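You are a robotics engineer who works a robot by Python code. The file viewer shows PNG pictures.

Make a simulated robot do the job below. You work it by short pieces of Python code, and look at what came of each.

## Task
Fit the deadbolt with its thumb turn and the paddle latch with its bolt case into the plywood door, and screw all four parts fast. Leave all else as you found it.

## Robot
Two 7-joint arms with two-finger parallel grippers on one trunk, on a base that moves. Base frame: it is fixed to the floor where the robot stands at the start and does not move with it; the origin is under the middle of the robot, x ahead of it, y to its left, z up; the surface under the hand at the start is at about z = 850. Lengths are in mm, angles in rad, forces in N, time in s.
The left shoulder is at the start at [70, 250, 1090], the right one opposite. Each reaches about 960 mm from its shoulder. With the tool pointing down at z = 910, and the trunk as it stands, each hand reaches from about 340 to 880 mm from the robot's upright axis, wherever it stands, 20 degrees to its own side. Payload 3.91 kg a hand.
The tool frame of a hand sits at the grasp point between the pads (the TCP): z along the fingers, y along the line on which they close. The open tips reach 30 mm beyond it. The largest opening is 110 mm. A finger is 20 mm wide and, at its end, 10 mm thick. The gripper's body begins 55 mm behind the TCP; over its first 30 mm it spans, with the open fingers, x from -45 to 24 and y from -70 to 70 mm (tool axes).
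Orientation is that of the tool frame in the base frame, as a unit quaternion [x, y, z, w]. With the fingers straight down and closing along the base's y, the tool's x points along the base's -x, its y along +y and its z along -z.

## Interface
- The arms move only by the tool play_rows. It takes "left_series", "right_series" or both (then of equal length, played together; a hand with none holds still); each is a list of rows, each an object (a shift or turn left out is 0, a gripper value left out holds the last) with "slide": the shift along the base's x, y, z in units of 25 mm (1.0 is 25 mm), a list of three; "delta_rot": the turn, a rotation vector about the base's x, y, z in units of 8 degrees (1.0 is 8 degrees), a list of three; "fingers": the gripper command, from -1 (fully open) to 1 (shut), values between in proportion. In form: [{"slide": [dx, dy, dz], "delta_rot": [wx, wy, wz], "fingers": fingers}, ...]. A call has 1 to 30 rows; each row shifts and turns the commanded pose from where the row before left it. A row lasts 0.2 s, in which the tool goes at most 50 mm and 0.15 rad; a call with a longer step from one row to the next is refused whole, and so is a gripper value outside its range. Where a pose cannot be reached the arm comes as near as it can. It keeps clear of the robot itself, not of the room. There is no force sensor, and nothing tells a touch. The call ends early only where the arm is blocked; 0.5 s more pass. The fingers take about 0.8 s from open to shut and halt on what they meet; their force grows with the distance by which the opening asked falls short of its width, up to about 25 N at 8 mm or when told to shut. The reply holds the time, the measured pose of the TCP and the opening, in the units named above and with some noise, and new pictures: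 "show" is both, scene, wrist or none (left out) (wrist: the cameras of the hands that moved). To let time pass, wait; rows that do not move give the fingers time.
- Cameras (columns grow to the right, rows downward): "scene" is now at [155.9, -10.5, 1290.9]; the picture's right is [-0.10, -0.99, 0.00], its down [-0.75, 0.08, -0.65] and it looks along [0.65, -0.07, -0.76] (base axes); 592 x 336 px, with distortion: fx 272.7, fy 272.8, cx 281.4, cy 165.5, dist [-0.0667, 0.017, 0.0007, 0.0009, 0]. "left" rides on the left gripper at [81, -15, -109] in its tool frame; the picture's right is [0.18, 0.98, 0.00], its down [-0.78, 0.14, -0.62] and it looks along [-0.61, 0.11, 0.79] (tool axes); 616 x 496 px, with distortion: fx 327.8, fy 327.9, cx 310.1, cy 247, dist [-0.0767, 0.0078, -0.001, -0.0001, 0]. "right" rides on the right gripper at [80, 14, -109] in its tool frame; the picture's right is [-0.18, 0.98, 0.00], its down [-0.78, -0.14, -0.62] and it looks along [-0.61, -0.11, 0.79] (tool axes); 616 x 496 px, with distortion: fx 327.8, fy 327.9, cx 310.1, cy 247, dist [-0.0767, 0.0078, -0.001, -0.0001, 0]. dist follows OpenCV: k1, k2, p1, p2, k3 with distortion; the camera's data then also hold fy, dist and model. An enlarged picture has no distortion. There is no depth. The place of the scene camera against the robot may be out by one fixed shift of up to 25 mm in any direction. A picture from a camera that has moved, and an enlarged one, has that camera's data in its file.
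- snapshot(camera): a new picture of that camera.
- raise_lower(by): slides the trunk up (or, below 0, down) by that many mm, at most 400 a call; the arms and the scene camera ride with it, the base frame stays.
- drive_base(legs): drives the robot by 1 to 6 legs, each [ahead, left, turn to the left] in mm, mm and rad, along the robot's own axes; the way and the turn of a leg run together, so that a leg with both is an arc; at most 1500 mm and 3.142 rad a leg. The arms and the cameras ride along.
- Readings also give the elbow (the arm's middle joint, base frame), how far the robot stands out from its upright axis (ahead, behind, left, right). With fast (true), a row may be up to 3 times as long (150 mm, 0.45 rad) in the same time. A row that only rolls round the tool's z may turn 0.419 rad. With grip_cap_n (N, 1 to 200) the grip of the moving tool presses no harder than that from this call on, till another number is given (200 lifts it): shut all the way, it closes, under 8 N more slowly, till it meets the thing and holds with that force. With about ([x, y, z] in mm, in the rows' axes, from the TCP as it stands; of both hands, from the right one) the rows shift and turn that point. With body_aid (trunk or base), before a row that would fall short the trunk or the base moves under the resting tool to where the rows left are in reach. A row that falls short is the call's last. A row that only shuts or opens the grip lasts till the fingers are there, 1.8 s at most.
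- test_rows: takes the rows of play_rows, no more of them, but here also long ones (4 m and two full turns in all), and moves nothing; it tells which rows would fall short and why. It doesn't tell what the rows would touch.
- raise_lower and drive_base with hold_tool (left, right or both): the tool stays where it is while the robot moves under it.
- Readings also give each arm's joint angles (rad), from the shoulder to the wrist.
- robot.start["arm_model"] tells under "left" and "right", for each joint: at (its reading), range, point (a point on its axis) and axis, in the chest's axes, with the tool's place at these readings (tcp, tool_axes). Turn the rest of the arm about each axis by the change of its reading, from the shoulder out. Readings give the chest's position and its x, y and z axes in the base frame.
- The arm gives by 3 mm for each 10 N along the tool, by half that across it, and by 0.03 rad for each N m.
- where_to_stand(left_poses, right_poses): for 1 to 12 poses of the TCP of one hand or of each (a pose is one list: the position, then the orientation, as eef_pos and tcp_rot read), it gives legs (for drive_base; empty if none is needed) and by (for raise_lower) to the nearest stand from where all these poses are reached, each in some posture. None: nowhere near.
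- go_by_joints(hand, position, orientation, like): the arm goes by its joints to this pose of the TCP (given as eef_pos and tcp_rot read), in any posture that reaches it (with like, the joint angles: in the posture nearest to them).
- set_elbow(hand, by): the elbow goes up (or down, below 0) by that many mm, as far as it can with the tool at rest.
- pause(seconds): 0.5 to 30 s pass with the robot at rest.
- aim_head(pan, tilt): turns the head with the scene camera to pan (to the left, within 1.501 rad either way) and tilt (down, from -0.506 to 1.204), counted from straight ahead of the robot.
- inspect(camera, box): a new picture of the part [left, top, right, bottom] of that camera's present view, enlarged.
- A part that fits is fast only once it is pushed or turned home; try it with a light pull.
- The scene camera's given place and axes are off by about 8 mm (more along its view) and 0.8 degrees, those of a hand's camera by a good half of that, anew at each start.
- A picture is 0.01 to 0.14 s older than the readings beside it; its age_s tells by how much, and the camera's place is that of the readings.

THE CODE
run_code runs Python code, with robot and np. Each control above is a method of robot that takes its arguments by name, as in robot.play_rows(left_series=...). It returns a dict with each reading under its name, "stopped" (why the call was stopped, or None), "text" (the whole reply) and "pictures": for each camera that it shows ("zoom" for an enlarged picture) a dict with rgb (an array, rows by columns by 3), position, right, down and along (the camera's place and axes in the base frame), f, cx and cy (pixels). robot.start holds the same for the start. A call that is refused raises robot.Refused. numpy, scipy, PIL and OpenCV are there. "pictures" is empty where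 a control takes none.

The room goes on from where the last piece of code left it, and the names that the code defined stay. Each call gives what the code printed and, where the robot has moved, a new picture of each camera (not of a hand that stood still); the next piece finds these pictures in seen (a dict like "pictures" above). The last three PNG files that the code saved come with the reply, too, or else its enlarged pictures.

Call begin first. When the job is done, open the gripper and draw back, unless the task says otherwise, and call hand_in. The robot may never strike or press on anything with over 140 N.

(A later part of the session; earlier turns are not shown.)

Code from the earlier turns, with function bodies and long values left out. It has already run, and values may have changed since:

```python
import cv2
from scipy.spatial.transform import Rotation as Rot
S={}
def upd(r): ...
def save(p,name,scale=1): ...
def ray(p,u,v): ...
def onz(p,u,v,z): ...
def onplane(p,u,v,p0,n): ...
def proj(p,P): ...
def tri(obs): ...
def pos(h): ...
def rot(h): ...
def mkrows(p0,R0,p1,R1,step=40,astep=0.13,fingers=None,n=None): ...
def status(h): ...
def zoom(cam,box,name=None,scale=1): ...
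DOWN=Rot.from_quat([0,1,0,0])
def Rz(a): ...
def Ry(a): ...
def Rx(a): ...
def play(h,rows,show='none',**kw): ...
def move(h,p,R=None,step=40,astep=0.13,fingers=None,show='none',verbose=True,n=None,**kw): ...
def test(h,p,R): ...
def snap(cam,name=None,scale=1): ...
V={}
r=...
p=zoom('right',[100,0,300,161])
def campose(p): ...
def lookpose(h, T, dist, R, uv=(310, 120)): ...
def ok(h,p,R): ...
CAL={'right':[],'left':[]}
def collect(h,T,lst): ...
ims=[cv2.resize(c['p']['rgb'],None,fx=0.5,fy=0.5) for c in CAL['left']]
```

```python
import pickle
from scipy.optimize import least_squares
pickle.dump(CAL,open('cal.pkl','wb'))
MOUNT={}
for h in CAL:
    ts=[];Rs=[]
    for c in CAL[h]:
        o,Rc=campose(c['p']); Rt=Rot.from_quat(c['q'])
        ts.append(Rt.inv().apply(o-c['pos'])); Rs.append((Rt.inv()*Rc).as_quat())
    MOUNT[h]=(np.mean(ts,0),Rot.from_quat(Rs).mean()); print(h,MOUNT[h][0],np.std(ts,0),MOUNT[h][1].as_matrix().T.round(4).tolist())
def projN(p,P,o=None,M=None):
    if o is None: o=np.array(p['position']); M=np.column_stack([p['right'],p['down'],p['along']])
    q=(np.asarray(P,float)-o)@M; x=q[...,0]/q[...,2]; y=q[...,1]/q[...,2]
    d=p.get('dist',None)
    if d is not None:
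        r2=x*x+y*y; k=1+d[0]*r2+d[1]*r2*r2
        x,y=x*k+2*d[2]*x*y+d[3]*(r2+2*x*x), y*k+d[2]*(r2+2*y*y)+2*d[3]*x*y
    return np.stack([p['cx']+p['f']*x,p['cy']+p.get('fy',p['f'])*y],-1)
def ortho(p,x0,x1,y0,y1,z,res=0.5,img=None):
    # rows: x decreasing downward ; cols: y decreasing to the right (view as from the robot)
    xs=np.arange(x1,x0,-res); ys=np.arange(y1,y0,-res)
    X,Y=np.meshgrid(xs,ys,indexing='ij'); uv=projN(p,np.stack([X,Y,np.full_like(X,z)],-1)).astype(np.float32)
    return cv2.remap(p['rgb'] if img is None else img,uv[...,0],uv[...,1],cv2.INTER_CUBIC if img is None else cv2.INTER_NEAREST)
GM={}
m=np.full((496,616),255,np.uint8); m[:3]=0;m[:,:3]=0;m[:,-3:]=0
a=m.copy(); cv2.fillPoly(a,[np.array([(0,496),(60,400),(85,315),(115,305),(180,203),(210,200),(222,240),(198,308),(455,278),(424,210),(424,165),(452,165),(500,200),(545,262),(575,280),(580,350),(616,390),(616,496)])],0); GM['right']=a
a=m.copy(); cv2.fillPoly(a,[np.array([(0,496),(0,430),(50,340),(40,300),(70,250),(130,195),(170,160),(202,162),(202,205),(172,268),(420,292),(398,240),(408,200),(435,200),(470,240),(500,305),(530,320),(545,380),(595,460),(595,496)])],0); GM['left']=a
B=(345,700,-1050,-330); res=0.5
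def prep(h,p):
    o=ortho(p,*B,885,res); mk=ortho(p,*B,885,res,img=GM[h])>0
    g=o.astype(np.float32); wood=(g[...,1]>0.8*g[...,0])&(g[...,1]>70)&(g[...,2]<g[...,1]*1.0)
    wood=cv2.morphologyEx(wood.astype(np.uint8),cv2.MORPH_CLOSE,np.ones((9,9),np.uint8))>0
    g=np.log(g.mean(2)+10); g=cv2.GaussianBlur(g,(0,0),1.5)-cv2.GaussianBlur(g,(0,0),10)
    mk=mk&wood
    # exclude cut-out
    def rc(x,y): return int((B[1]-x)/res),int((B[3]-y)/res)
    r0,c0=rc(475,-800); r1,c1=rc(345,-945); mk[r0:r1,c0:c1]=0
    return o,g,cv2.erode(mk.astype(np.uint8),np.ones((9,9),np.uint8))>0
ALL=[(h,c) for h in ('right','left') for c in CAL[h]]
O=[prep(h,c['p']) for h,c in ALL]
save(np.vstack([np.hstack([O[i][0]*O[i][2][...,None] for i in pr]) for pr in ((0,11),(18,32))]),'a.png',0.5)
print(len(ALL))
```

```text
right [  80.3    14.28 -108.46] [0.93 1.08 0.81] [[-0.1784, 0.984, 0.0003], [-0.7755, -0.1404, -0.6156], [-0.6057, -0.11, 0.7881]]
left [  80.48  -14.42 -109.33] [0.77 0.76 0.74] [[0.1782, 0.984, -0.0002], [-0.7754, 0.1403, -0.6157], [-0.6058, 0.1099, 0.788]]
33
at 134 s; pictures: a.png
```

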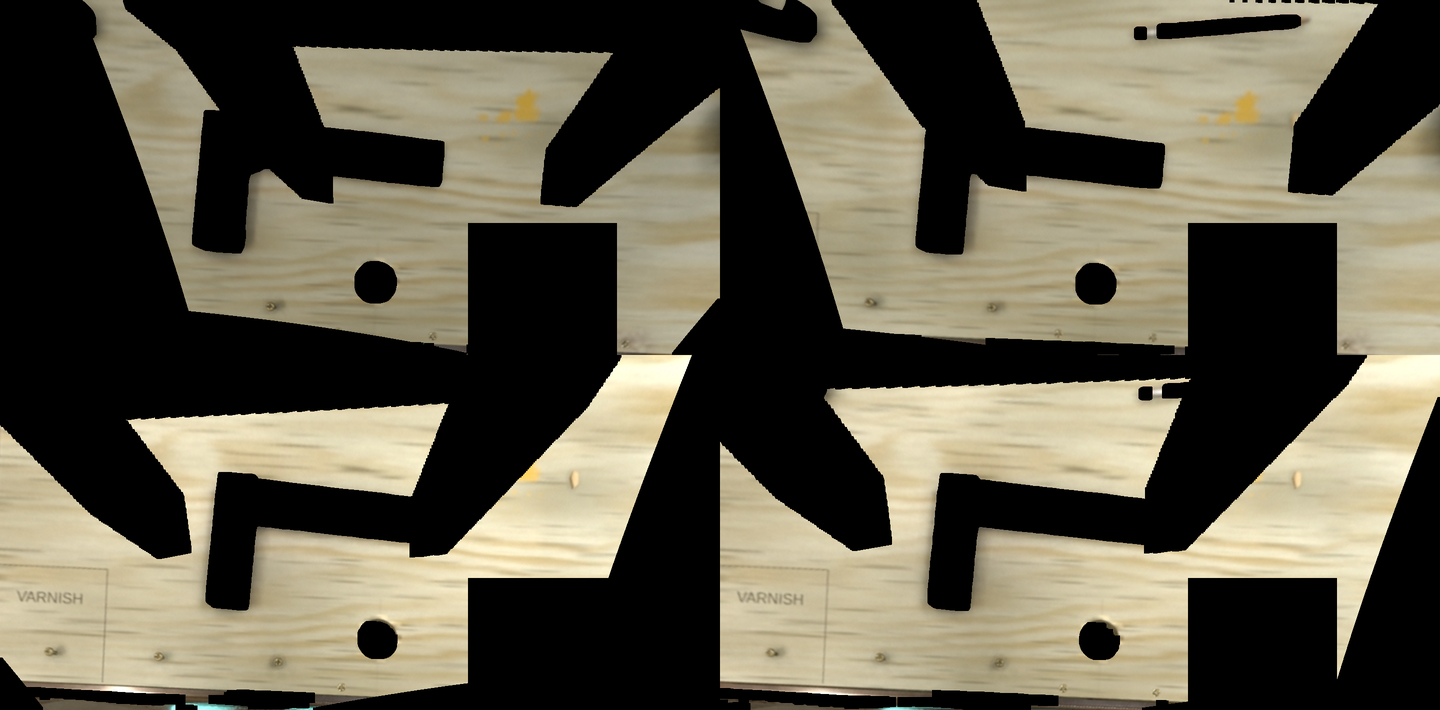

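```python
PS=36
def match(i,j,SR=24):
    gi,mi=O[i][1],O[i][2]; gj,mj=O[j][1],O[j][2]; out=[]
    H,W=gi.shape
    for r in range(PS+SR,H-PS-SR,40):
        for c in range(PS+SR,W-PS-SR,48):
            if not mi[r-PS:r+PS,c-PS:c+PS].all() or not mj[r-PS:r+PS,c-PS:c+PS].all(): continue
            M=cv2.matchTemplate(gj[r-PS-SR:r+PS+SR,c-PS-SR:c+PS+SR],gi[r-PS:r+PS,c-PS:c+PS],cv2.TM_CCOEFF_NORMED)
            a,b=np.unravel_index(M.argmax(),M.shape)
            if M[a,b]<0.85 or min(a,b)<2 or max(a,b)>2*SR-2: continue
            hx=2*M[a,b]-M[a,b-2]-M[a,b+2]
            if hx<0.006: continue
            da=(M[a+1,b]-M[a-1,b])/2/(2*M[a,b]-M[a+1,b]-M[a-1,b]); db=(M[a,b+1]-M[a,b-1])/2/(2*M[a,b]-M[a,b+1]-M[a,b-1])
            out.append((r,c,r+a-SR+da,c+b-SR+db))
    return np.array(out)
def rc2P(r,c): return np.stack([B[1]-r*res,B[3]-c*res,np.full(len(r),885.)],-1)
PAIRS=[]
rng=np.random.default_rng(0)
for i in range(len(ALL)):
    for j in range(i+1,len(ALL)):
        if ALL[i][0]!=ALL[j][0] and rng.random()>0.3: continue
        m=match(i,j)
        if len(m)>=4:
            def cam(k,P):
                p=ALL[k][1]['p']; o,Rc=campose(p); q=Rc.inv().apply(P-o); return q/q[:,2:3]
            PAIRS.append((i,j,cam(i,rc2P(m[:,0],m[:,1])),cam(j,rc2P(m[:,2],m[:,3]))))
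print(len(PAIRS),sum(len(p[2]) for p in PAIRS))
def poses(x,src):
    out=[]
    for k,(h,c) in enumerate(ALL):
        if src=='cam': o,Rc=campose(c['p'])
        else:
            Rt=Rot.from_quat(c['q']); o=c['pos']+Rt.apply(MOUNT[h][0]); Rc=Rt*MOUNT[h][1]
        d=x[0:6] if h=='right' else x[6:12]
        o=o+Rc.apply(d[:3]); Rc=Rc*Rot.from_rotvec(d[3:]/1000)
        if len(x)>15:
            e=x[15+6*k:21+6*k]; o=o+e[:3]; Rc=Rot.from_rotvec(e[3:]/1000)*Rc
        out.append((o,Rc.as_matrix()))
    return out
def resid(x,src):
    P=poses(x,src); n=np.array([x[13]/1000,x[14]/1000,1]); p0=np.array([440,-760,x[12]]); R=[]
    for i,j,a,b in PAIRS:
        def hit(k,q):
            o,M=P[k]; d=q@M.T; return o+d*(((p0-o)@n)/(d@n))[:,None]
        R.append(((hit(i,a)-hit(j,b))[:,:2]*[1,0.5]).ravel())
    if len(x)>15: R.append(x[15:]*np.tile([1,1,1,.5,.5,.5],len(ALL))*0.3)
    return np.concatenate(R)
x0=np.zeros(15);x0[12]=885
for src in('cam','tcp'):
    s=least_squares(resid,x0,args=(src,),loss='soft_l1',f_scale=0.5); print(src,s.x,np.median(np.abs(s.fun)),s.fun.std(),np.median(np.abs(resid(x0,src))))
    globals()['sol_'+src]=s.x
```

```text
297 4839
cam [ -2.16  -1.16  -5.72  -1.61  -2.15  -3.28   1.24   0.73  -9.56  -2.88   6.23  -1.48 883.92  -0.54  -2.77] 0.5773533438906497 1.137731293092319 1.1449966430663778
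tcp [ -2.34   0.55  -4.97   1.91   1.26  -7.16   1.17   1.84  -8.76   0.37   8.84  -6.82 885.9    4.75   1.01] 0.498012811293421 0.8576121669564385 1.0249101845163864
at 134 s; pictures: none, as the robot has not moved
```

```python
I_=np.concatenate([np.full(len(p[2]),p[0]) for p in PAIRS]); J_=np.concatenate([np.full(len(p[2]),p[1]) for p in PAIRS])
A_=np.vstack([p[2] for p in PAIRS]); B_=np.vstack([p[3] for p in PAIRS])
def poses(x,src):
    out=[]
    for k,(h,c) in enumerate(ALL):
        oc,Rc=campose(c['p']); Rt=Rc*MOUNT[h][1].inv()
        ot=c['pos']+Rt.apply(MOUNT[h][0])
        if src=='cam': o=oc
        elif src=='tcp': Rt=Rot.from_quat(c['q']); o=c['pos']+Rt.apply(MOUNT[h][0]); Rc=Rt*MOUNT[h][1]
        d=x[0:6] if h=='right' else x[6:12]
        o=o+Rc.apply(d[:3]); Rc=Rc*Rot.from_rotvec(d[3:]/1000)
        if len(x)>15:
            e=x[15+6*k:21+6*k]; o=o+e[:3]; Rc=Rot.from_rotvec(e[3:]/1000)*Rc
        out.append((o,Rc.as_matrix()))
    return out
def resid(x,src):
    P=poses(x,src); n=np.array([x[13]/1000,x[14]/1000,1]); p0=np.array([440,-760,x[12]])
    Os=np.array([p[0] for p in P]);Ms=np.array([p[1] for p in P])
    def hit(k,q):
        o=Os[k]; d=np.einsum('nij,nj->ni',Ms[k],q); return o+d*(((p0-o)@n)/(d@n))[:,None]
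    r=((hit(I_,A_)-hit(J_,B_))[:,:2]*[1,0.5]).ravel()
    r=np.sign(r)*np.sqrt(2*0.04*(np.sqrt(1+r*r/0.04)-1))
    return np.concatenate([r,x[15:]*np.tile([1,1,1,.5,.5,.5],len(ALL))*0.4,x[13:15]*0.5])
SOL={}
for src in('cam','tcp'):
    x0=np.concatenate([globals()['sol_'+src],np.zeros(6*len(ALL))])
    s=least_squares(resid,x0,args=(src,),method='lm',max_nfev=2500); SOL[src]=s.x
    E=s.x[15:].reshape(-1,6)
    print(src,s.x[:15],np.median(np.abs(s.fun)),s.cost,'\n',E[:18].std(0),E[18:].std(0))
print(np.hstack([SOL['cam'][15:].reshape(-1,6),SOL['tcp'][15:].reshape(-1,6)]))
print([np.round((campose(c['p'])[1]*MOUNT[h][1].inv()*Rot.from_quat(c['q']).inv()).as_rotvec()*1000,1) for h,c in ALL[:6]])
```

```text
cam [ -1.87  -3.47   0.78  -1.02  -0.1   -5.24   0.53  -1.43  -3.66  -1.69   5.93  -3.9  884.14   0.27   0.61] 0.07786127788845362 184.7772042390203 
 [0.77 0.59 0.88 0.71 0.95 1.14] [0.77 0.72 0.67 0.92 0.43 0.78]
tcp [ -1.44  -2.74   0.08  -1.32   0.06  -5.8    0.56  -0.55  -4.09  -1.87   6.19  -4.47 885.87   0.17   0.75] 0.07804400969939813 183.573629246847 
 [0.5  0.5  0.87 0.67 0.78 1.1 ] [0.77 0.66 0.67 0.96 0.89 1.08]
[[-0.07  0.17 -1.4  -0.52  0.95 -0.71  0.18  0.76 -0.3   0.1   0.14 -0.64]
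 [ 0.35  0.59 -0.38 -1.05 -0.32 -0.27 -0.11  0.76  0.19  0.03  0.98 -1.22]
 [ 1.79  0.34  1.61  0.62 -1.84 -1.23  0.03  0.57 -0.18  0.65 -1.68  0.35]
 [-0.56  1.14  0.37 -0.79 -0.28 -2.19  0.24  0.43 -0.67  0.3  -0.38  0.39]
 [ 0.17  0.8   1.35 -0.35 -1.06  0.36  0.25 -0.15  0.2   1.56 -0.44  1.2 ]
 [ 0.58  1.05 -0.07  0.39  0.69  0.87  1.08  0.04 -0.33 -0.89  0.68  1.42]
 [ 0.31  0.12  1.09  0.63  0.46  0.26  0.53 -0.1   0.98  0.24 -0.29  1.28]
 [-0.35 -0.03  0.81  1.51 -0.74 -0.84  0.06  0.62  1.08 -0.09 -1.    0.27]
 [ 0.36  0.85  0.24 -0.28 -0.73  2.01 -0.38  0.39  0.12 -0.22 -0.57  2.09]
 [ 0.18 -0.03 -0.21  0.34  0.35  0.45 -0.46 -0.1  -0.21  0.97 -0.32 -0.47]
 [-1.87  0.43  0.14  1.39  1.56 -1.31 -0.68  0.22  1.24  0.81 -0.46 -1.39]
 [ 1.02 -0.21 -1.98  0.99 -0.65  0.04  0.84  1.23 -2.63 -0.    0.39 -0.05]
 [-0.06  0.03 -0.42  0.48 -0.25  2.11 -0.38  0.1   0.51  1.57 -1.17  1.76]
 [-0.81  0.41 -0.04  0.41  1.02 -0.31 -0.44  0.83  0.16  0.3   0.44  0.12]
 [ 0.98  0.74  0.29  0.37 -0.65 -0.21 -0.75  1.1  -0.33 -0.15  0.82 -0.72]
 [ 0.46  2.34  0.55 -0.48 -1.03 -1.39  0.16  1.27  1.13  1.42 -0.16 -1.88]
 [-0.08 -0.01 -0.72  0.96  1.12  0.11 -0.59 -0.41 -0.13  0.65  1.08 -0.8 ]
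 [-0.36  0.43 -0.62 -0.09 -1.54  1.59 -0.28  1.05 -0.67 -0.5   1.04 -0.62]
 [-0.27 -1.11  0.37  0.39  0.44  0.14  0.19 -0.68 -0.16  0.81  1.55 -1.42]
 [ 0.68 -0.3   1.75  1.41 -0.06  0.28 -0.5  -1.25  0.59  0.99  0.26 -0.11]
 [-0.62 -0.73 -0.41 -1.55  0.11  0.11 -0.39  0.23  0.24 -0.74 -1.44 -2.03]
 [-1.21 -1.42  0.22 -0.78 -0.47  0.67 -0.88 -0.93  0.1   0.76 -0.26 -0.62]
 [-1.57 -1.18  0.01  0.67 -0.68  1.3  -0.76 -1.56  0.39 -0.29  1.04  1.61]
 [-0.39  0.71  0.23  1.03 -0.04 -0.89  0.15 -0.41  0.62 -1.81 -0.22 -2.35]
 [-0.94 -0.75 -0.34 -0.69  0.88  0.71 -0.2  -0.08  0.49 -0.78  0.55  0.83]
 [-0.62 -0.47 -0.13  0.14 -0.07 -1.29 -0.65 -0.26 -1.23  0.12  0.05 -0.  ]
 [ 0.71  0.74 -0.66 -0.24  0.46 -0.49 -0.48  0.3  -0.3   1.7   0.7   0.13]
 [-0.74 -0.73 -0.54  1.65  0.14  0.84  0.4  -1.49 -0.88 -1.27 -1.58  0.26]
 [ 0.24 -0.24 -0.93 -0.03 -0.47 -0.57  0.51 -0.37  0.76 -0.64  0.23 -0.09]
 [ 0.64 -1.37  0.59 -0.79  0.28 -1.41  0.11 -0.65 -0.18 -0.49  1.27  0.5 ]
 [ 0.64 -0.83  0.47 -0.82  0.02 -0.56  2.16 -0.24  0.73 -0.88 -0.12  0.15]
 [ 0.83 -1.76 -0.24 -0.96  0.74  0.55  1.16 -1.65  0.09 -0.7  -0.64  0.05]
 [ 0.57  0.29 -1.    0.73 -0.34 -0.06 -0.14  0.43 -1.39  1.03 -0.91  1.43]]
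[array([ 0.7, -0.9,  0.1]), array([ 1.4,  2. , -0.8]), array([ 0.5, -1.1,  1.7]), array([ 1.7, -0.8,  2.6]), array([1.9, 0.5, 1. ]), array([-1. ,  0.2,  0.6])]
at 134 s; pictures: none, as the robot has not moved
```

```python
xs=(SOL['cam']+SOL['tcp'])/2
DM={'right':xs[0:6],'left':xs[6:12]}
def tm(h):  # true camera mount in the tool frame
    t,R=MOUNT[h]; d=DM[h]; return t+R.apply(d[:3]),R*Rot.from_rotvec(d[3:]/1000)
def setpose(p,h,P,Rt):
    t,R=tm(h); q=dict(p); M=(Rt*R).as_matrix()
    q.update(position=P+Rt.apply(t),right=M[:,0],down=M[:,1],along=M[:,2],tcp=np.array(P,float),Rt=Rt,hand=h); return q
def fix(p,h):
    oc,Rc=campose(p); R1=Rc*MOUNT[h][1].inv(); P1=oc-R1.apply(MOUNT[h][0])
    Rt=Rot.from_quat([R1.as_quat(),rot(h).as_quat()]).mean()
    if np.linalg.norm(P1-pos(h))>5: print('WARN stale reading',P1,pos(h)); return setpose(p,h,P1,R1)
    return setpose(p,h,(P1+pos(h))/2,Rt)
def shot(h,box=None,name=None,scale=2):
    p=snap(h) if box is None else zoom(h,box)
    p=fix(p,h)
    if name: save(p,name,scale)
    return p
def boxat(h,P,w):
    t,R=tm(h); Rt=rot(h); o=pos(h)+Rt.apply(t); M=(Rt*R).as_matrix()
    u,v=projN(dict(f=327.8,cx=310.1,cy=247,dist=[-0.0767,0.0078,-0.001,-0.0001,0]),P,o,M)
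    hh=w*496/616; l=np.clip(u-w/2,0,616-w); t_=np.clip(v-hh/2,0,496-hh)
    return [int(l),int(t_),int(l+w),int(t_+hh)]
def shotat(h,P,w,name=None,scale=2): return shot(h,boxat(h,P,w),name,scale)
def rect(p,O,U,Vv,w,hh,res=0.15,grid=10,name=None):
    # picture resampled on the plane O + a*U + b*Vv (a to the right, b up), O in the middle
    a=np.arange(-w/2,w/2,res); b=np.arange(hh/2,-hh/2,-res)
    A,Bb=np.meshgrid(a,b); P=np.array(O,float)+A[...,None]*np.array(U,float)+Bb[...,None]*np.array(Vv,float)
    uv=projN(p,P).astype(np.float32); im=cv2.remap(p['rgb'],uv[...,0],uv[...,1],cv2.INTER_CUBIC)
    if grid:
        ov=im.copy()
        for g in np.arange(-(w/2//grid)*grid,w/2,grid):
            c=int(round((g+w/2)/res)); cv2.line(ov,(c,0),(c,im.shape[0]),(0,255,255) if g else (255,0,0),1); cv2.putText(im,'%d'%g,(c+2,12),0,0.4,(255,0,255),1)
        for g in np.arange(-(hh/2//grid)*grid,hh/2,grid):
            c=int(round((hh/2-g)/res)); cv2.line(ov,(0,c),(im.shape[1],c),(0,255,255) if g else (255,0,0),1); cv2.putText(im,'%d'%g,(2,c-2),0,0.4,(255,0,255),1)
        im=cv2.addWeighted(im,0.7,ov,0.3,0)
    if name: save(im,name)
    return im
move('left',[420,-250,1150],DOWN)
R=Ry(-10)*DOWN
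move('right',lookpose('right',[410,-870,885],250,R),R); upd(robot.pause(seconds=0.5))
V['cut_a']=shotat('right',[405,-873,885],240,'a.png')
R=Ry(-10)*DOWN
move('right',lookpose('right',[390,-704,885],230,R),R); upd(robot.pause(seconds=0.5))
V['bore_a']=shotat('right',[385,-704,885],200,'b.png')
```

```text
left at [ 419.8 -249.4 1151.6] err [-0.2  0.6  1.6] rot err [-0.11 -0.11  0.  ] w 110.0
right at [ 396.4 -870.3 1016.1] err [0.66 0.74 1.41] rot err [ 0.03  0.02 -0.34] w 110.0
right at [ 383.2 -705.7  996. ] err [-1.5   0.38 -0.84] rot err [-0.25  0.13  0.21] w 110.0
at 141 s; pictures: scene, right, left, a.png, b.png
```

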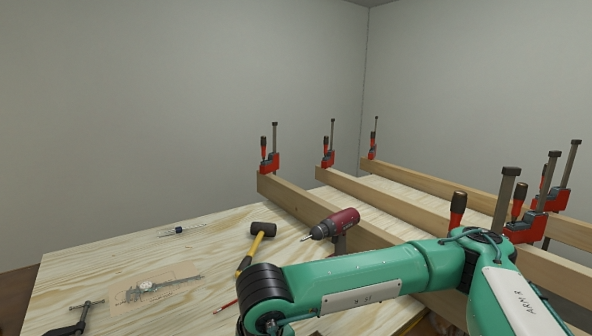

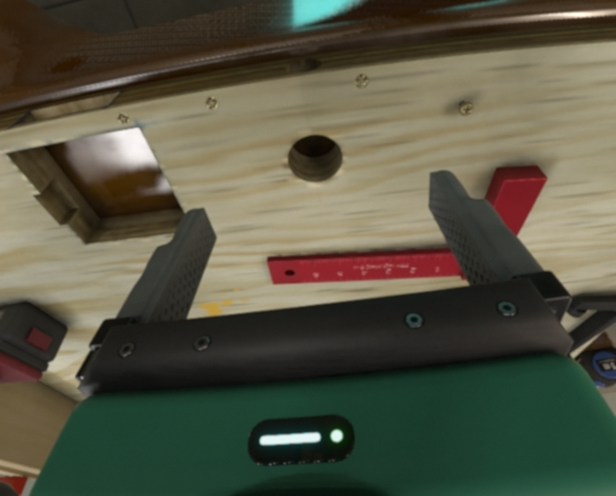

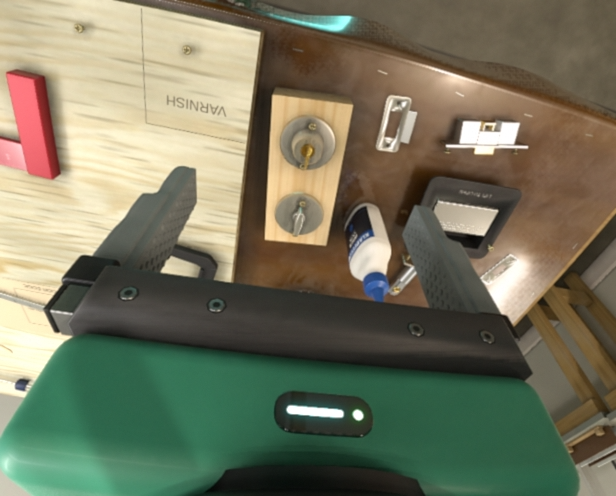

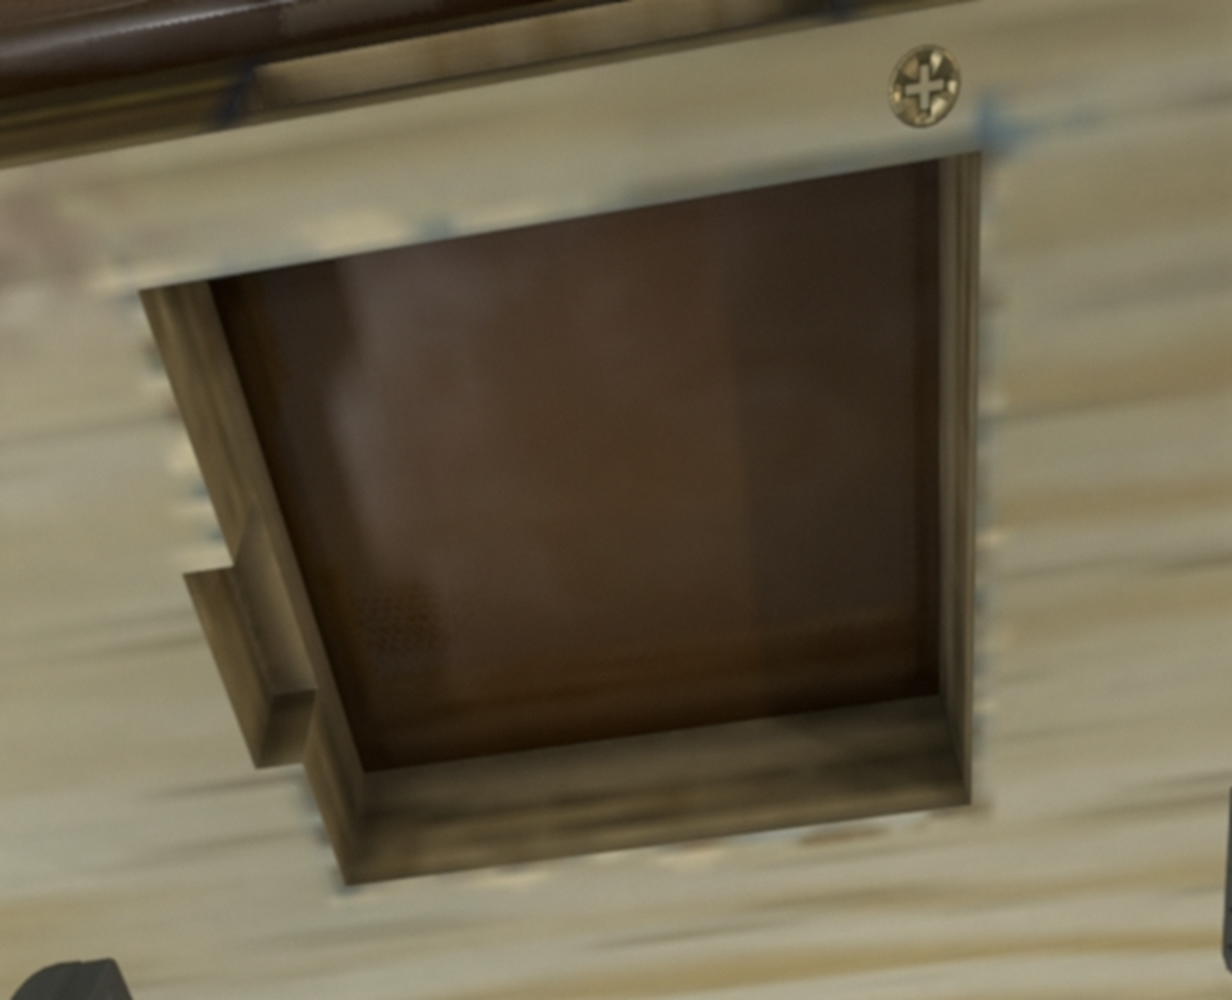

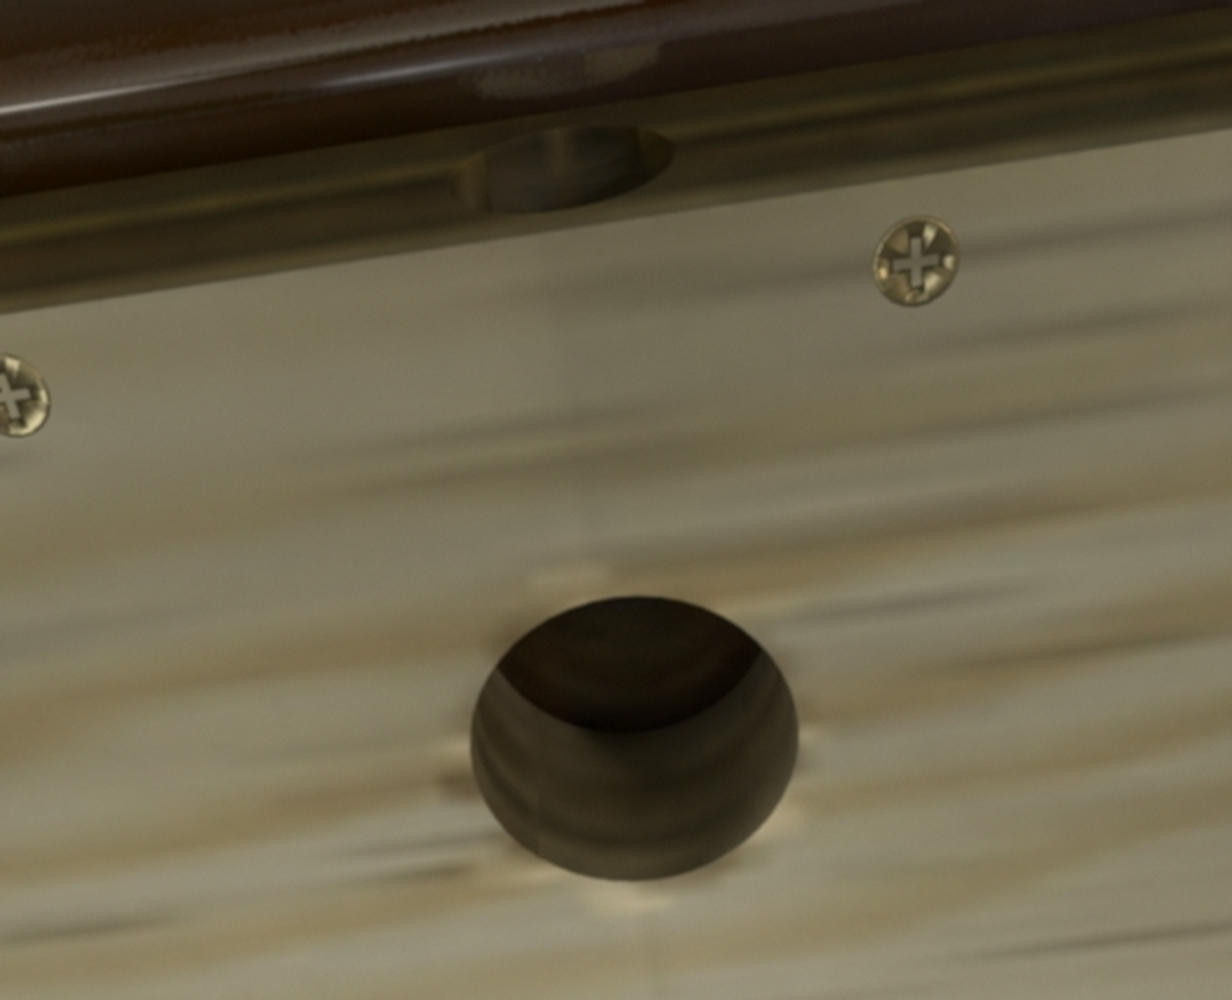

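```python
def px(U,Vv,s=2): return (U+0.5)/s-0.5,(Vv+0.5)/s-0.5
def Z(p,U,Vv,z,s=2): return onz(p,*px(U,Vv,s),z)
def T(*obs): return tri([(p,*px(U,Vv)) for p,U,Vv in obs])
p=V['cut_a']
for n,(u,v) in dict(NR=(139,291),NL=(981,151),FL=(971,803),FR=(346,884),n1=(233,567),n2=(183,574),n3=(257,768),n4=(303,762),scr=(925,86),e1=(0,170),e2=(975,0)).items(): print(n,Z(p,u,v,885))
p=V['bore_a']
for n,(u,v) in dict(l=(471,745),r=(799,735),t=(640,596),b=(630,880),s1=(916,261),s2=(10,396),e1=(0,315),e2=(1231,130)).items(): print(n,Z(p,u,v,885))
print(S['right_elbow'])
move('right',[380,-760,1080],DOWN)
r=upd(robot.drive_base(legs=[[-250,0,0]]));print(r['text'])
R=Ry(-55)*DOWN
P=lookpose('right',[348,-704,868],230,R,uv=(310,150)); print(P,ok('right',P,R))
```

```text
NR [ 363.11 -927.77  885.  ]
NL [ 367.14 -820.76  885.  ]
FL [ 464.13 -824.4   885.  ]
FR [ 459.87 -931.45  885.  ]
n1 [ 401.03 -929.55  885.  ]
n2 [ 400.68 -937.06  885.  ]
n3 [ 434.48 -938.18  885.  ]
n4 [ 434.83 -930.56  885.  ]
scr [ 358.98 -827.21  885.  ]
e1 [ 347.02 -938.73  885.  ]
e2 [ 351.46 -821.12  885.  ]
l [ 408.5 -725.1  885. ]
r [ 414.28 -686.73  885.  ]
t [ 393.37 -702.48  885.  ]
b [ 431.22 -709.72  885.  ]
s1 [ 363.28 -670.31  885.  ]
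s2 [ 359.96 -762.33  885.  ]
e1 [ 352.23 -760.18  885.  ]
e2 [ 356.81 -640.47  885.  ]
[199.2, -1045.0, 1183.6]
right at [ 378.9 -761.  1079.7] err [-1.1 -1.  -0.3] rot err [ 0.11 -0.11 -0.23] w 110.0
t: 144.4
left_eef_pos: [173.7, -248.7, 1149.1]
left_tcp_rot: [0.0, 1.0, -0.001, -0.002]
left_width: 110.0
left_joint angles: [2.068, 0.819, -1.731, 1.967, 1.96, -1.63, 1.131]
left_elbow: [-6.9, 76.6, 1308.9]
right_eef_pos: [132.9, -761.1, 1078.5]
right_tcp_rot: [0.004, 1.0, 0.0, -0.001]
right_width: 110.0
right_joint angles: [1.7, 1.162, -1.442, 2.154, -1.393, 1.745, -2.121]
right_elbow: [-83.8, -1058.3, 1204.5]
trunk travel left (down, up): [-612.0, 328.0]
robot x, y, heading: [-333.1, -452.4, 0.002]
stands out: [556.0, 290.0, 601.0, 684.0]
chest position: [-322.7, -450.9, 1176.8]
chest axes: [[1.0, 0.0023, -0.0054], [-0.0023, 1.0, 0.0004], [0.0054, -0.0004, 1.0]]
head pan, tilt: [-0.648, 0.248]
[ 260.21 -702.93  925.4 ] (True, 'every row is in reach')
at 144 s; pictures: scene, right, left
```

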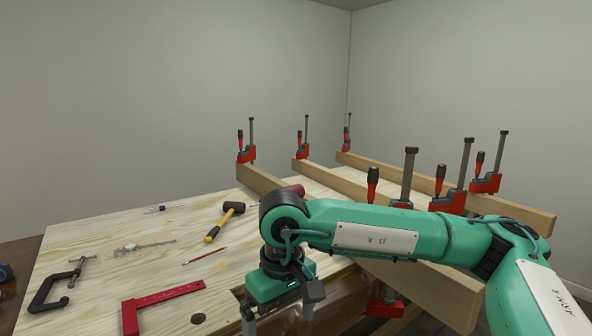

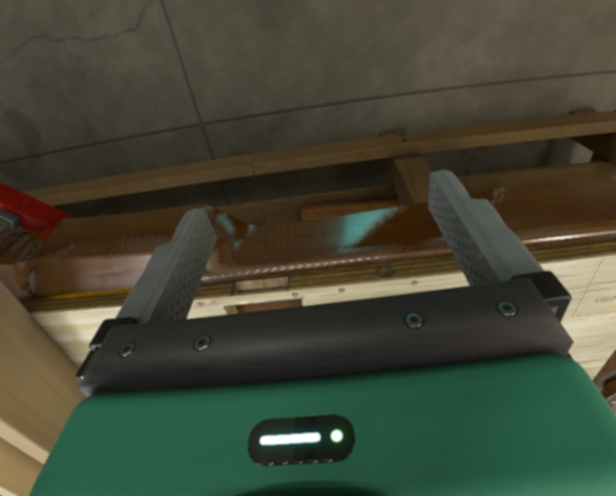

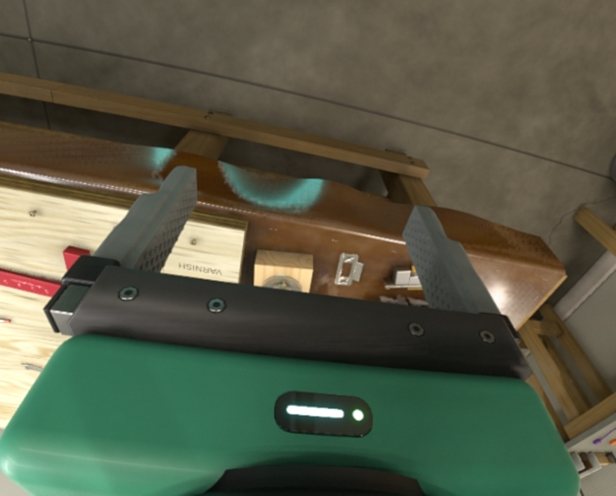

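```python
move('right',P,R); upd(robot.pause(seconds=0.5)); print(S['right_elbow'])
V['bore_f']=shotat('right',[354,-704,875],150,'a.png')
move('right',P+[0,-165,0],R); upd(robot.pause(seconds=0.5)); print(S['right_elbow'])
V['cut_f']=shotat('right',[350,-873,880],220,'b.png')
```

```text
right at [ 257.7 -704.3  929.8] err [-2.51 -1.37  4.4 ] rot err [-0.15  0.49  0.05] w 110.0
[-44.6, -1038.2, 1117.8]
right at [ 257.4 -704.4  929.7] err [ -2.81 163.53   4.3 ] rot err [0.   0.49 0.  ] w 110.0
[-44.6, -1038.2, 1117.8]
at 149 s; pictures: scene, right, left, a.png, b.png
```

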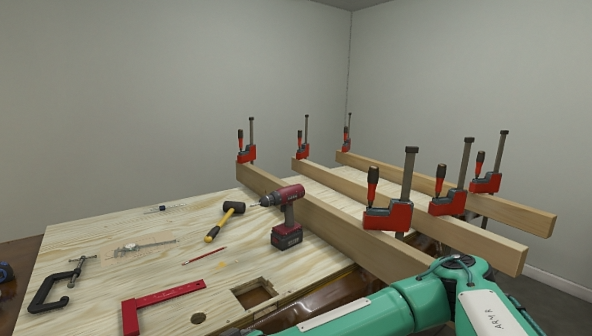

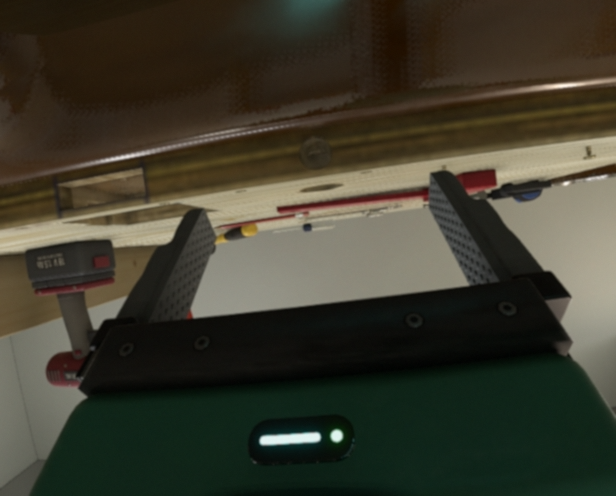

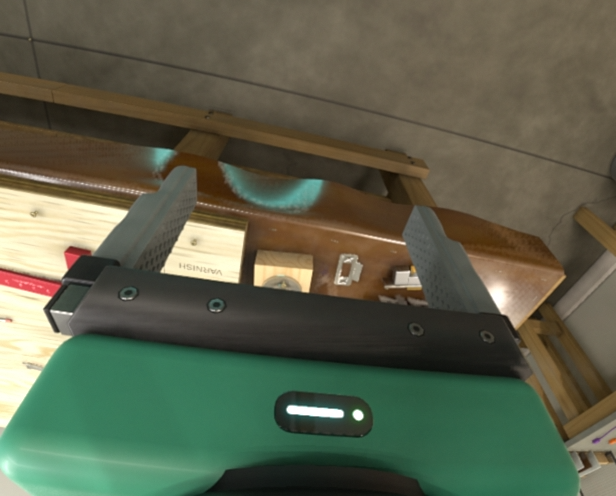

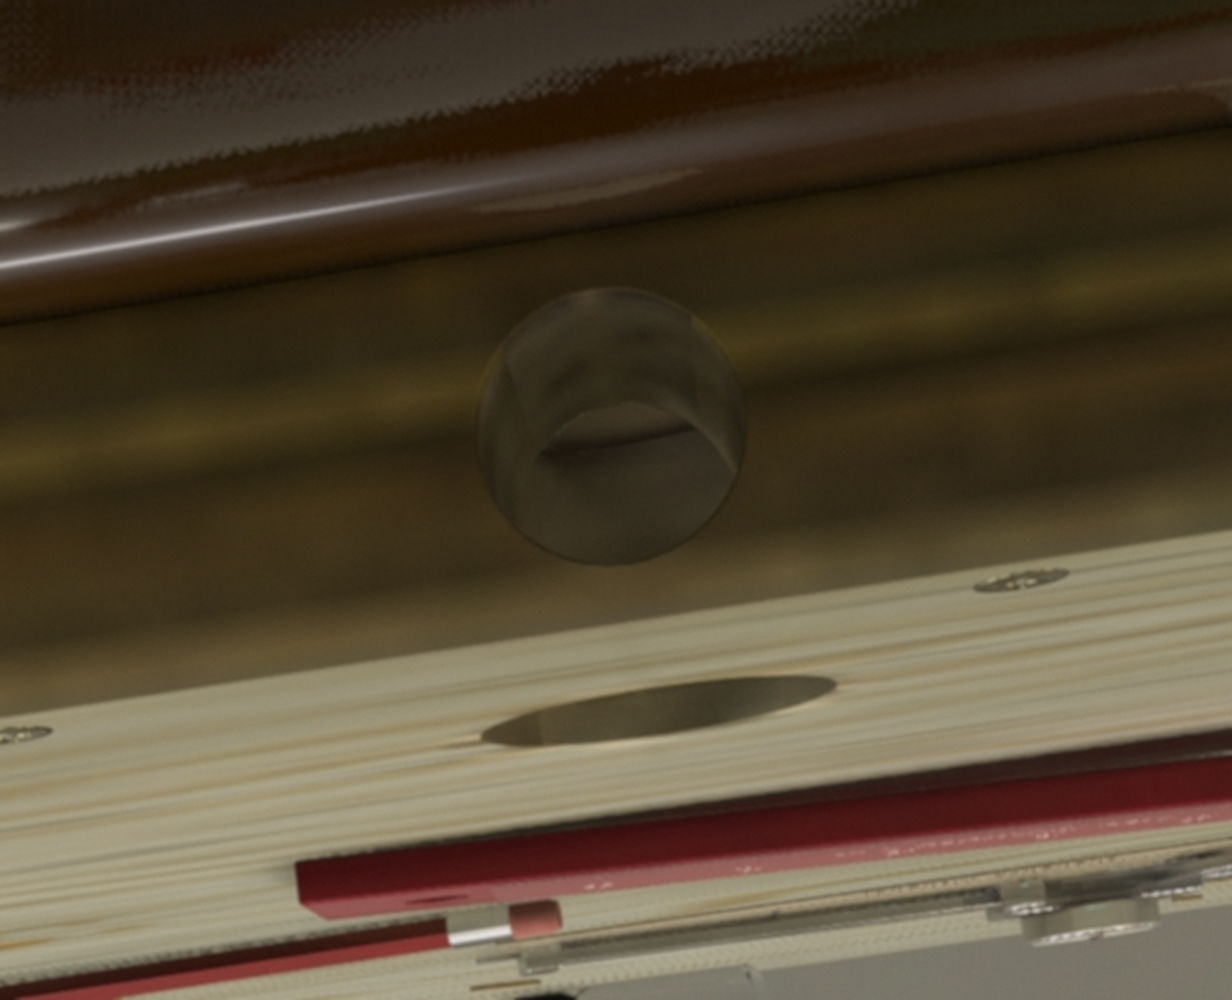

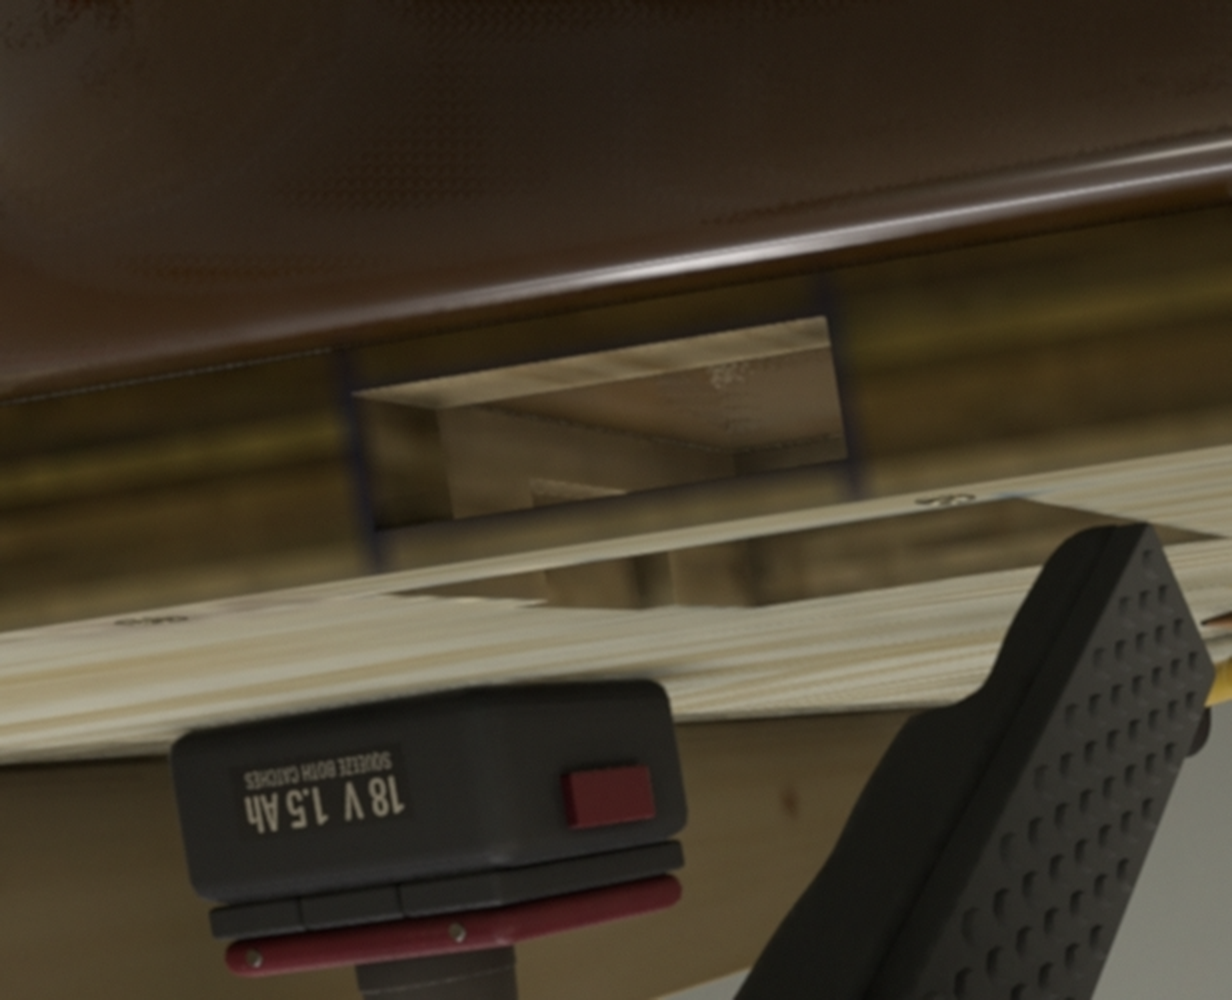

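```python
print(ok('right',P+[0,-165,0],R)); status('right')
YAW=np.degrees(np.arctan(-0.0379)); UU=Rz(YAW).apply([1,0,0]); WW=Rz(YAW).apply([0,1,0]); ZZ=np.array([0,0,1.])
E0=np.array([354.3,-704,885.])
def Pl(p,U,Vv,p0,n,s=2): return onplane(p,*px(U,Vv,s),p0,n)
p=V['bore_f']
for n,(u,v) in dict(l=(477,430),r=(747,420),t=(612,288),b=(612,566),top=(625,624),bot=(590,229)).items(): print(n,Pl(p,u,v,E0,UU))
print(T((p,1022,580),(V['bore_a'],916,261)))
p=V['cut_f']
for n,(u,v) in dict(BR=(354,394),BL=(825,316),TL=(846,458),TR=(376,530),top=(620,537),bot=(580,308)).items(): print(n,Pl(p,u,v,E0,UU))
print(T((p,945,499),(V['cut_a'],925,86)))
print(T((p,392,594),(V['cut_a'],139,291)))
```

```text
(True, 'every row is in reach')
right pos [ 257.5 -704.4  929.7] x [-0.58  0.   -0.81] z [ 0.81  0.   -0.58] w 110.0 q [1.325, 1.04, -1.703, 2.21, -2.864, 1.164, -1.614]
l [ 353.87 -715.44  865.03]
r [ 354.75 -692.12  867.84]
t [ 354.37 -702.11  854.81]
b [ 354.25 -705.43  878.46]
top [ 354.26 -705.    883.59]
bot [ 354.33 -703.29  849.52]
(array([ 363.8 , -670.02,  883.68]), [0.15, 0.15])
BR [ 346.6  -907.11  856.28]
BL [ 349.41 -833.14  856.08]
TL [ 349.4  -833.38  876.87]
TR [ 346.6  -907.3   876.69]
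top [ 348.02 -869.64  883.23]
bot [ 348.01 -869.99  849.19]
(array([ 360.05, -826.2 ,  882.96]), [0.86, 0.86])
(array([ 364.99, -926.86,  883.28]), [2.0, 2.0])
at 149 s; pictures: scene
```

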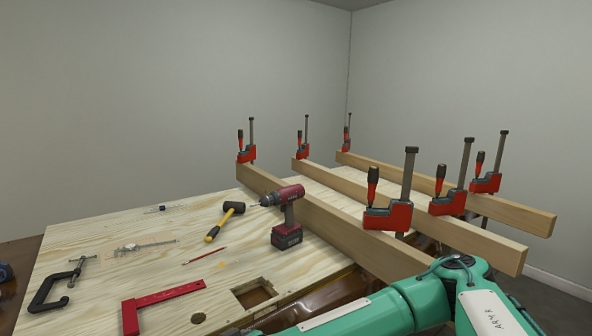

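```python
AM=robot.start['arm_model']
def _rotm(a,t):
    K=np.array([[0,-a[2],a[1]],[a[2],0,-a[0]],[-a[1],a[0],0]]); return np.eye(3)+np.sin(t)*K+(1-np.cos(t))*K@K
ARM={}
for h in AM:
    m=AM[h]; ax=np.array(m['axis']); ax/=np.linalg.norm(ax,axis=1)[:,None]
    ARM[h]=dict(at=np.array(m['at']),lo=np.array(m['range'])[:,0],hi=np.array(m['range'])[:,1],pt=np.array(m['point']),ax=ax,tcp=np.array(m['tcp']),R=Rot.from_matrix(np.array(m['tool_axes']).T).as_matrix())
def chest(): return np.array(S['chest position'],float),np.array(S['chest axes'],float).T
def fk(h,q,ch=None):
    m=ARM[h]; c,C=chest() if ch is None else ch
    R=C.copy(); t=c.copy(); pts=[];axs=[]
    for i in range(7):
        pts.append(R@m['pt'][i]+t); axs.append(R@m['ax'][i])
        Ri=_rotm(m['ax'][i],q[i]-m['at'][i]); t=t+R@(m['pt'][i]-Ri@m['pt'][i]); R=R@Ri
    return R@m['tcp']+t,R@m['R'],np.array(pts),np.array(axs)
def ik(h,P,R,q0,ch=None,it=60,margin=0.05,center=0.0):
    m=ARM[h]; q=np.array(q0,float); Rm=R.as_matrix()
    for k in range(it):
        p,Rr,pts,axs=fk(h,q,ch)
        e=np.concatenate([(P-p)/300,cv2.Rodrigues(Rm@Rr.T)[0].ravel()])
        if np.linalg.norm(e)<1e-4: return q,True
        J=np.vstack([np.cross(axs,p-pts).T/300,axs.T])
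        act=np.ones(7)
        for _ in range(3):
            Ja=J*act; dq=Ja.T@np.linalg.solve(Ja@Ja.T+1e-3*np.eye(6),e)
            hit=((q>=m['hi']-margin-1e-9)&(dq>0))|((q<=m['lo']+margin+1e-9)&(dq<0))
            if not (hit&(act>0)).any(): break
            act[hit]=0
        dq*=min(1,0.5/(np.abs(dq).max()+1e-9)); q=np.clip(q+dq,m['lo']+margin,m['hi']-margin)
    return q,np.linalg.norm(e)<2e-3
def iks(h,P,R,ch=None,n=40,seed=0):
    m=ARM[h]; rng=np.random.default_rng(seed); out=[]
    for i in range(n):
        q,o=ik(h,np.array(P,float),R,rng.uniform(m['lo'],m['hi']),ch)
        if o: out.append((float(np.minimum(q-m['lo'],m['hi']-q).min()),q,fk(h,q,ch)[2][3]))
    out.sort(key=lambda a:-a[0]); return out
for h in ('left','right'):
    p,Rr,pts,_=fk(h,S[h+'_joint angles']); print(p-pos(h),pts[3],S[h+'_elbow'])
def play(h,rows,show='none',**kw):
    r=None
    for i in range(0,len(rows),30):
        r=upd(robot.play_rows(**{h+'_series':rows[i:i+30]},show=show if i+30>=len(rows) else 'none',**kw))
        ex=[l for l in r['text'].split('\n') if not l.startswith(('t:','left_','right_','trunk travel','robot x','stands out','chest ','head pan'))]
        if ex: print('NOTE:',' | '.join(ex)[:400])
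        if r.get('stopped') or any('short' in l for l in ex): break
    return r
move('right',[200,-720,1060],DOWN); status('right')
print(set(r.keys())-set(robot.start.keys()))
```

```text
[-3.81 -1.    2.89] [  -6.97   76.94 1312.9 ] [-7.3, 74.5, 1312.6]
[-2.84 -0.36  3.46] [  -45.63 -1036.78  1121.12] [-44.6, -1038.2, 1117.8]
NOTE: right joints allow a turn about the tool's z of: [5.061, -0.873]
right at [ 200.1 -719.8 1059.6] err [ 0.1  0.2 -0.4] rot err [0.11 0.23 0.34] w 110.0
right pos [ 200.1 -719.8 1059.6] x [-1.   -0.01  0.  ] z [-0.  0. -1.] w 110.0 q [1.696, 0.97, -1.52, 1.965, -1.445, 1.682, -2.143]
set()
at 151 s; pictures: scene, right
```

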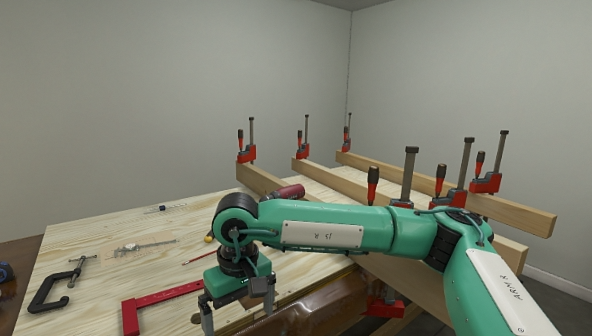

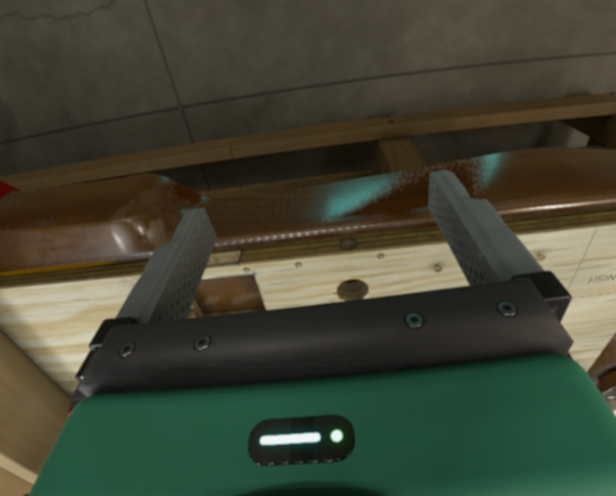

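```python
def play(h,rows,show='none',**kw):
    r=None
    for i in range(0,len(rows),30):
        r=upd(robot.play_rows(**{h+'_series':rows[i:i+30]},show=show if i+30>=len(rows) else 'none',**kw))
        ex=[l for l in r['text'].split('\n') if not l.startswith(('t:','left_','right_','trunk travel','robot x','stands out','chest ','head pan')) and 'joints allow' not in l]
        if ex: print('NOTE:',' | '.join(ex)[:400])
        if r.get('stopped') or any('short' in l for l in ex): break
    return r
def base_to(x,y,hd=0.0,**kw):
    bx,by,bh=S['robot x, y, heading']; d=Rz(-np.degrees(bh)).apply([x-bx,y-by,0])
    r=upd(robot.drive_base(legs=[[float(d[0]),float(d[1]),float(hd-bh)]],**kw)); print('base',S['robot x, y, heading'],'chest',S['chest position']); return r
move('right',[200,-680,1150],DOWN)
base_to(-330,100); base_to(-100,100)
upd(robot.aim_head(pan=-0.2,tilt=0.85))
R=DOWN
move('right',lookpose('right',[405,-10,860],260,R,uv=(310,90)),R); upd(robot.pause(seconds=0.5))
V['bc_a']=shotat('right',[405,-10,860],190,'a.png')
```

```text
right at [ 201.5 -680.5 1149.6] err [ 1.5 -0.5 -0.4] rot err [-0.34 -0.11 -0.23] w 110.0
base [-325.9, 106.5, 0.002] chest [-321.2, 102.0, 1174.5]
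base [-103.3, 94.4, -0.0] chest [-101.1, 94.5, 1174.1]
right at [ 427.5  -15.2 1004.8] err [-2.22 -1.24 -0.06] rot err [ 0.   -0.11  0.23] w 110.0
at 161 s; pictures: scene, right, left, a.png
```

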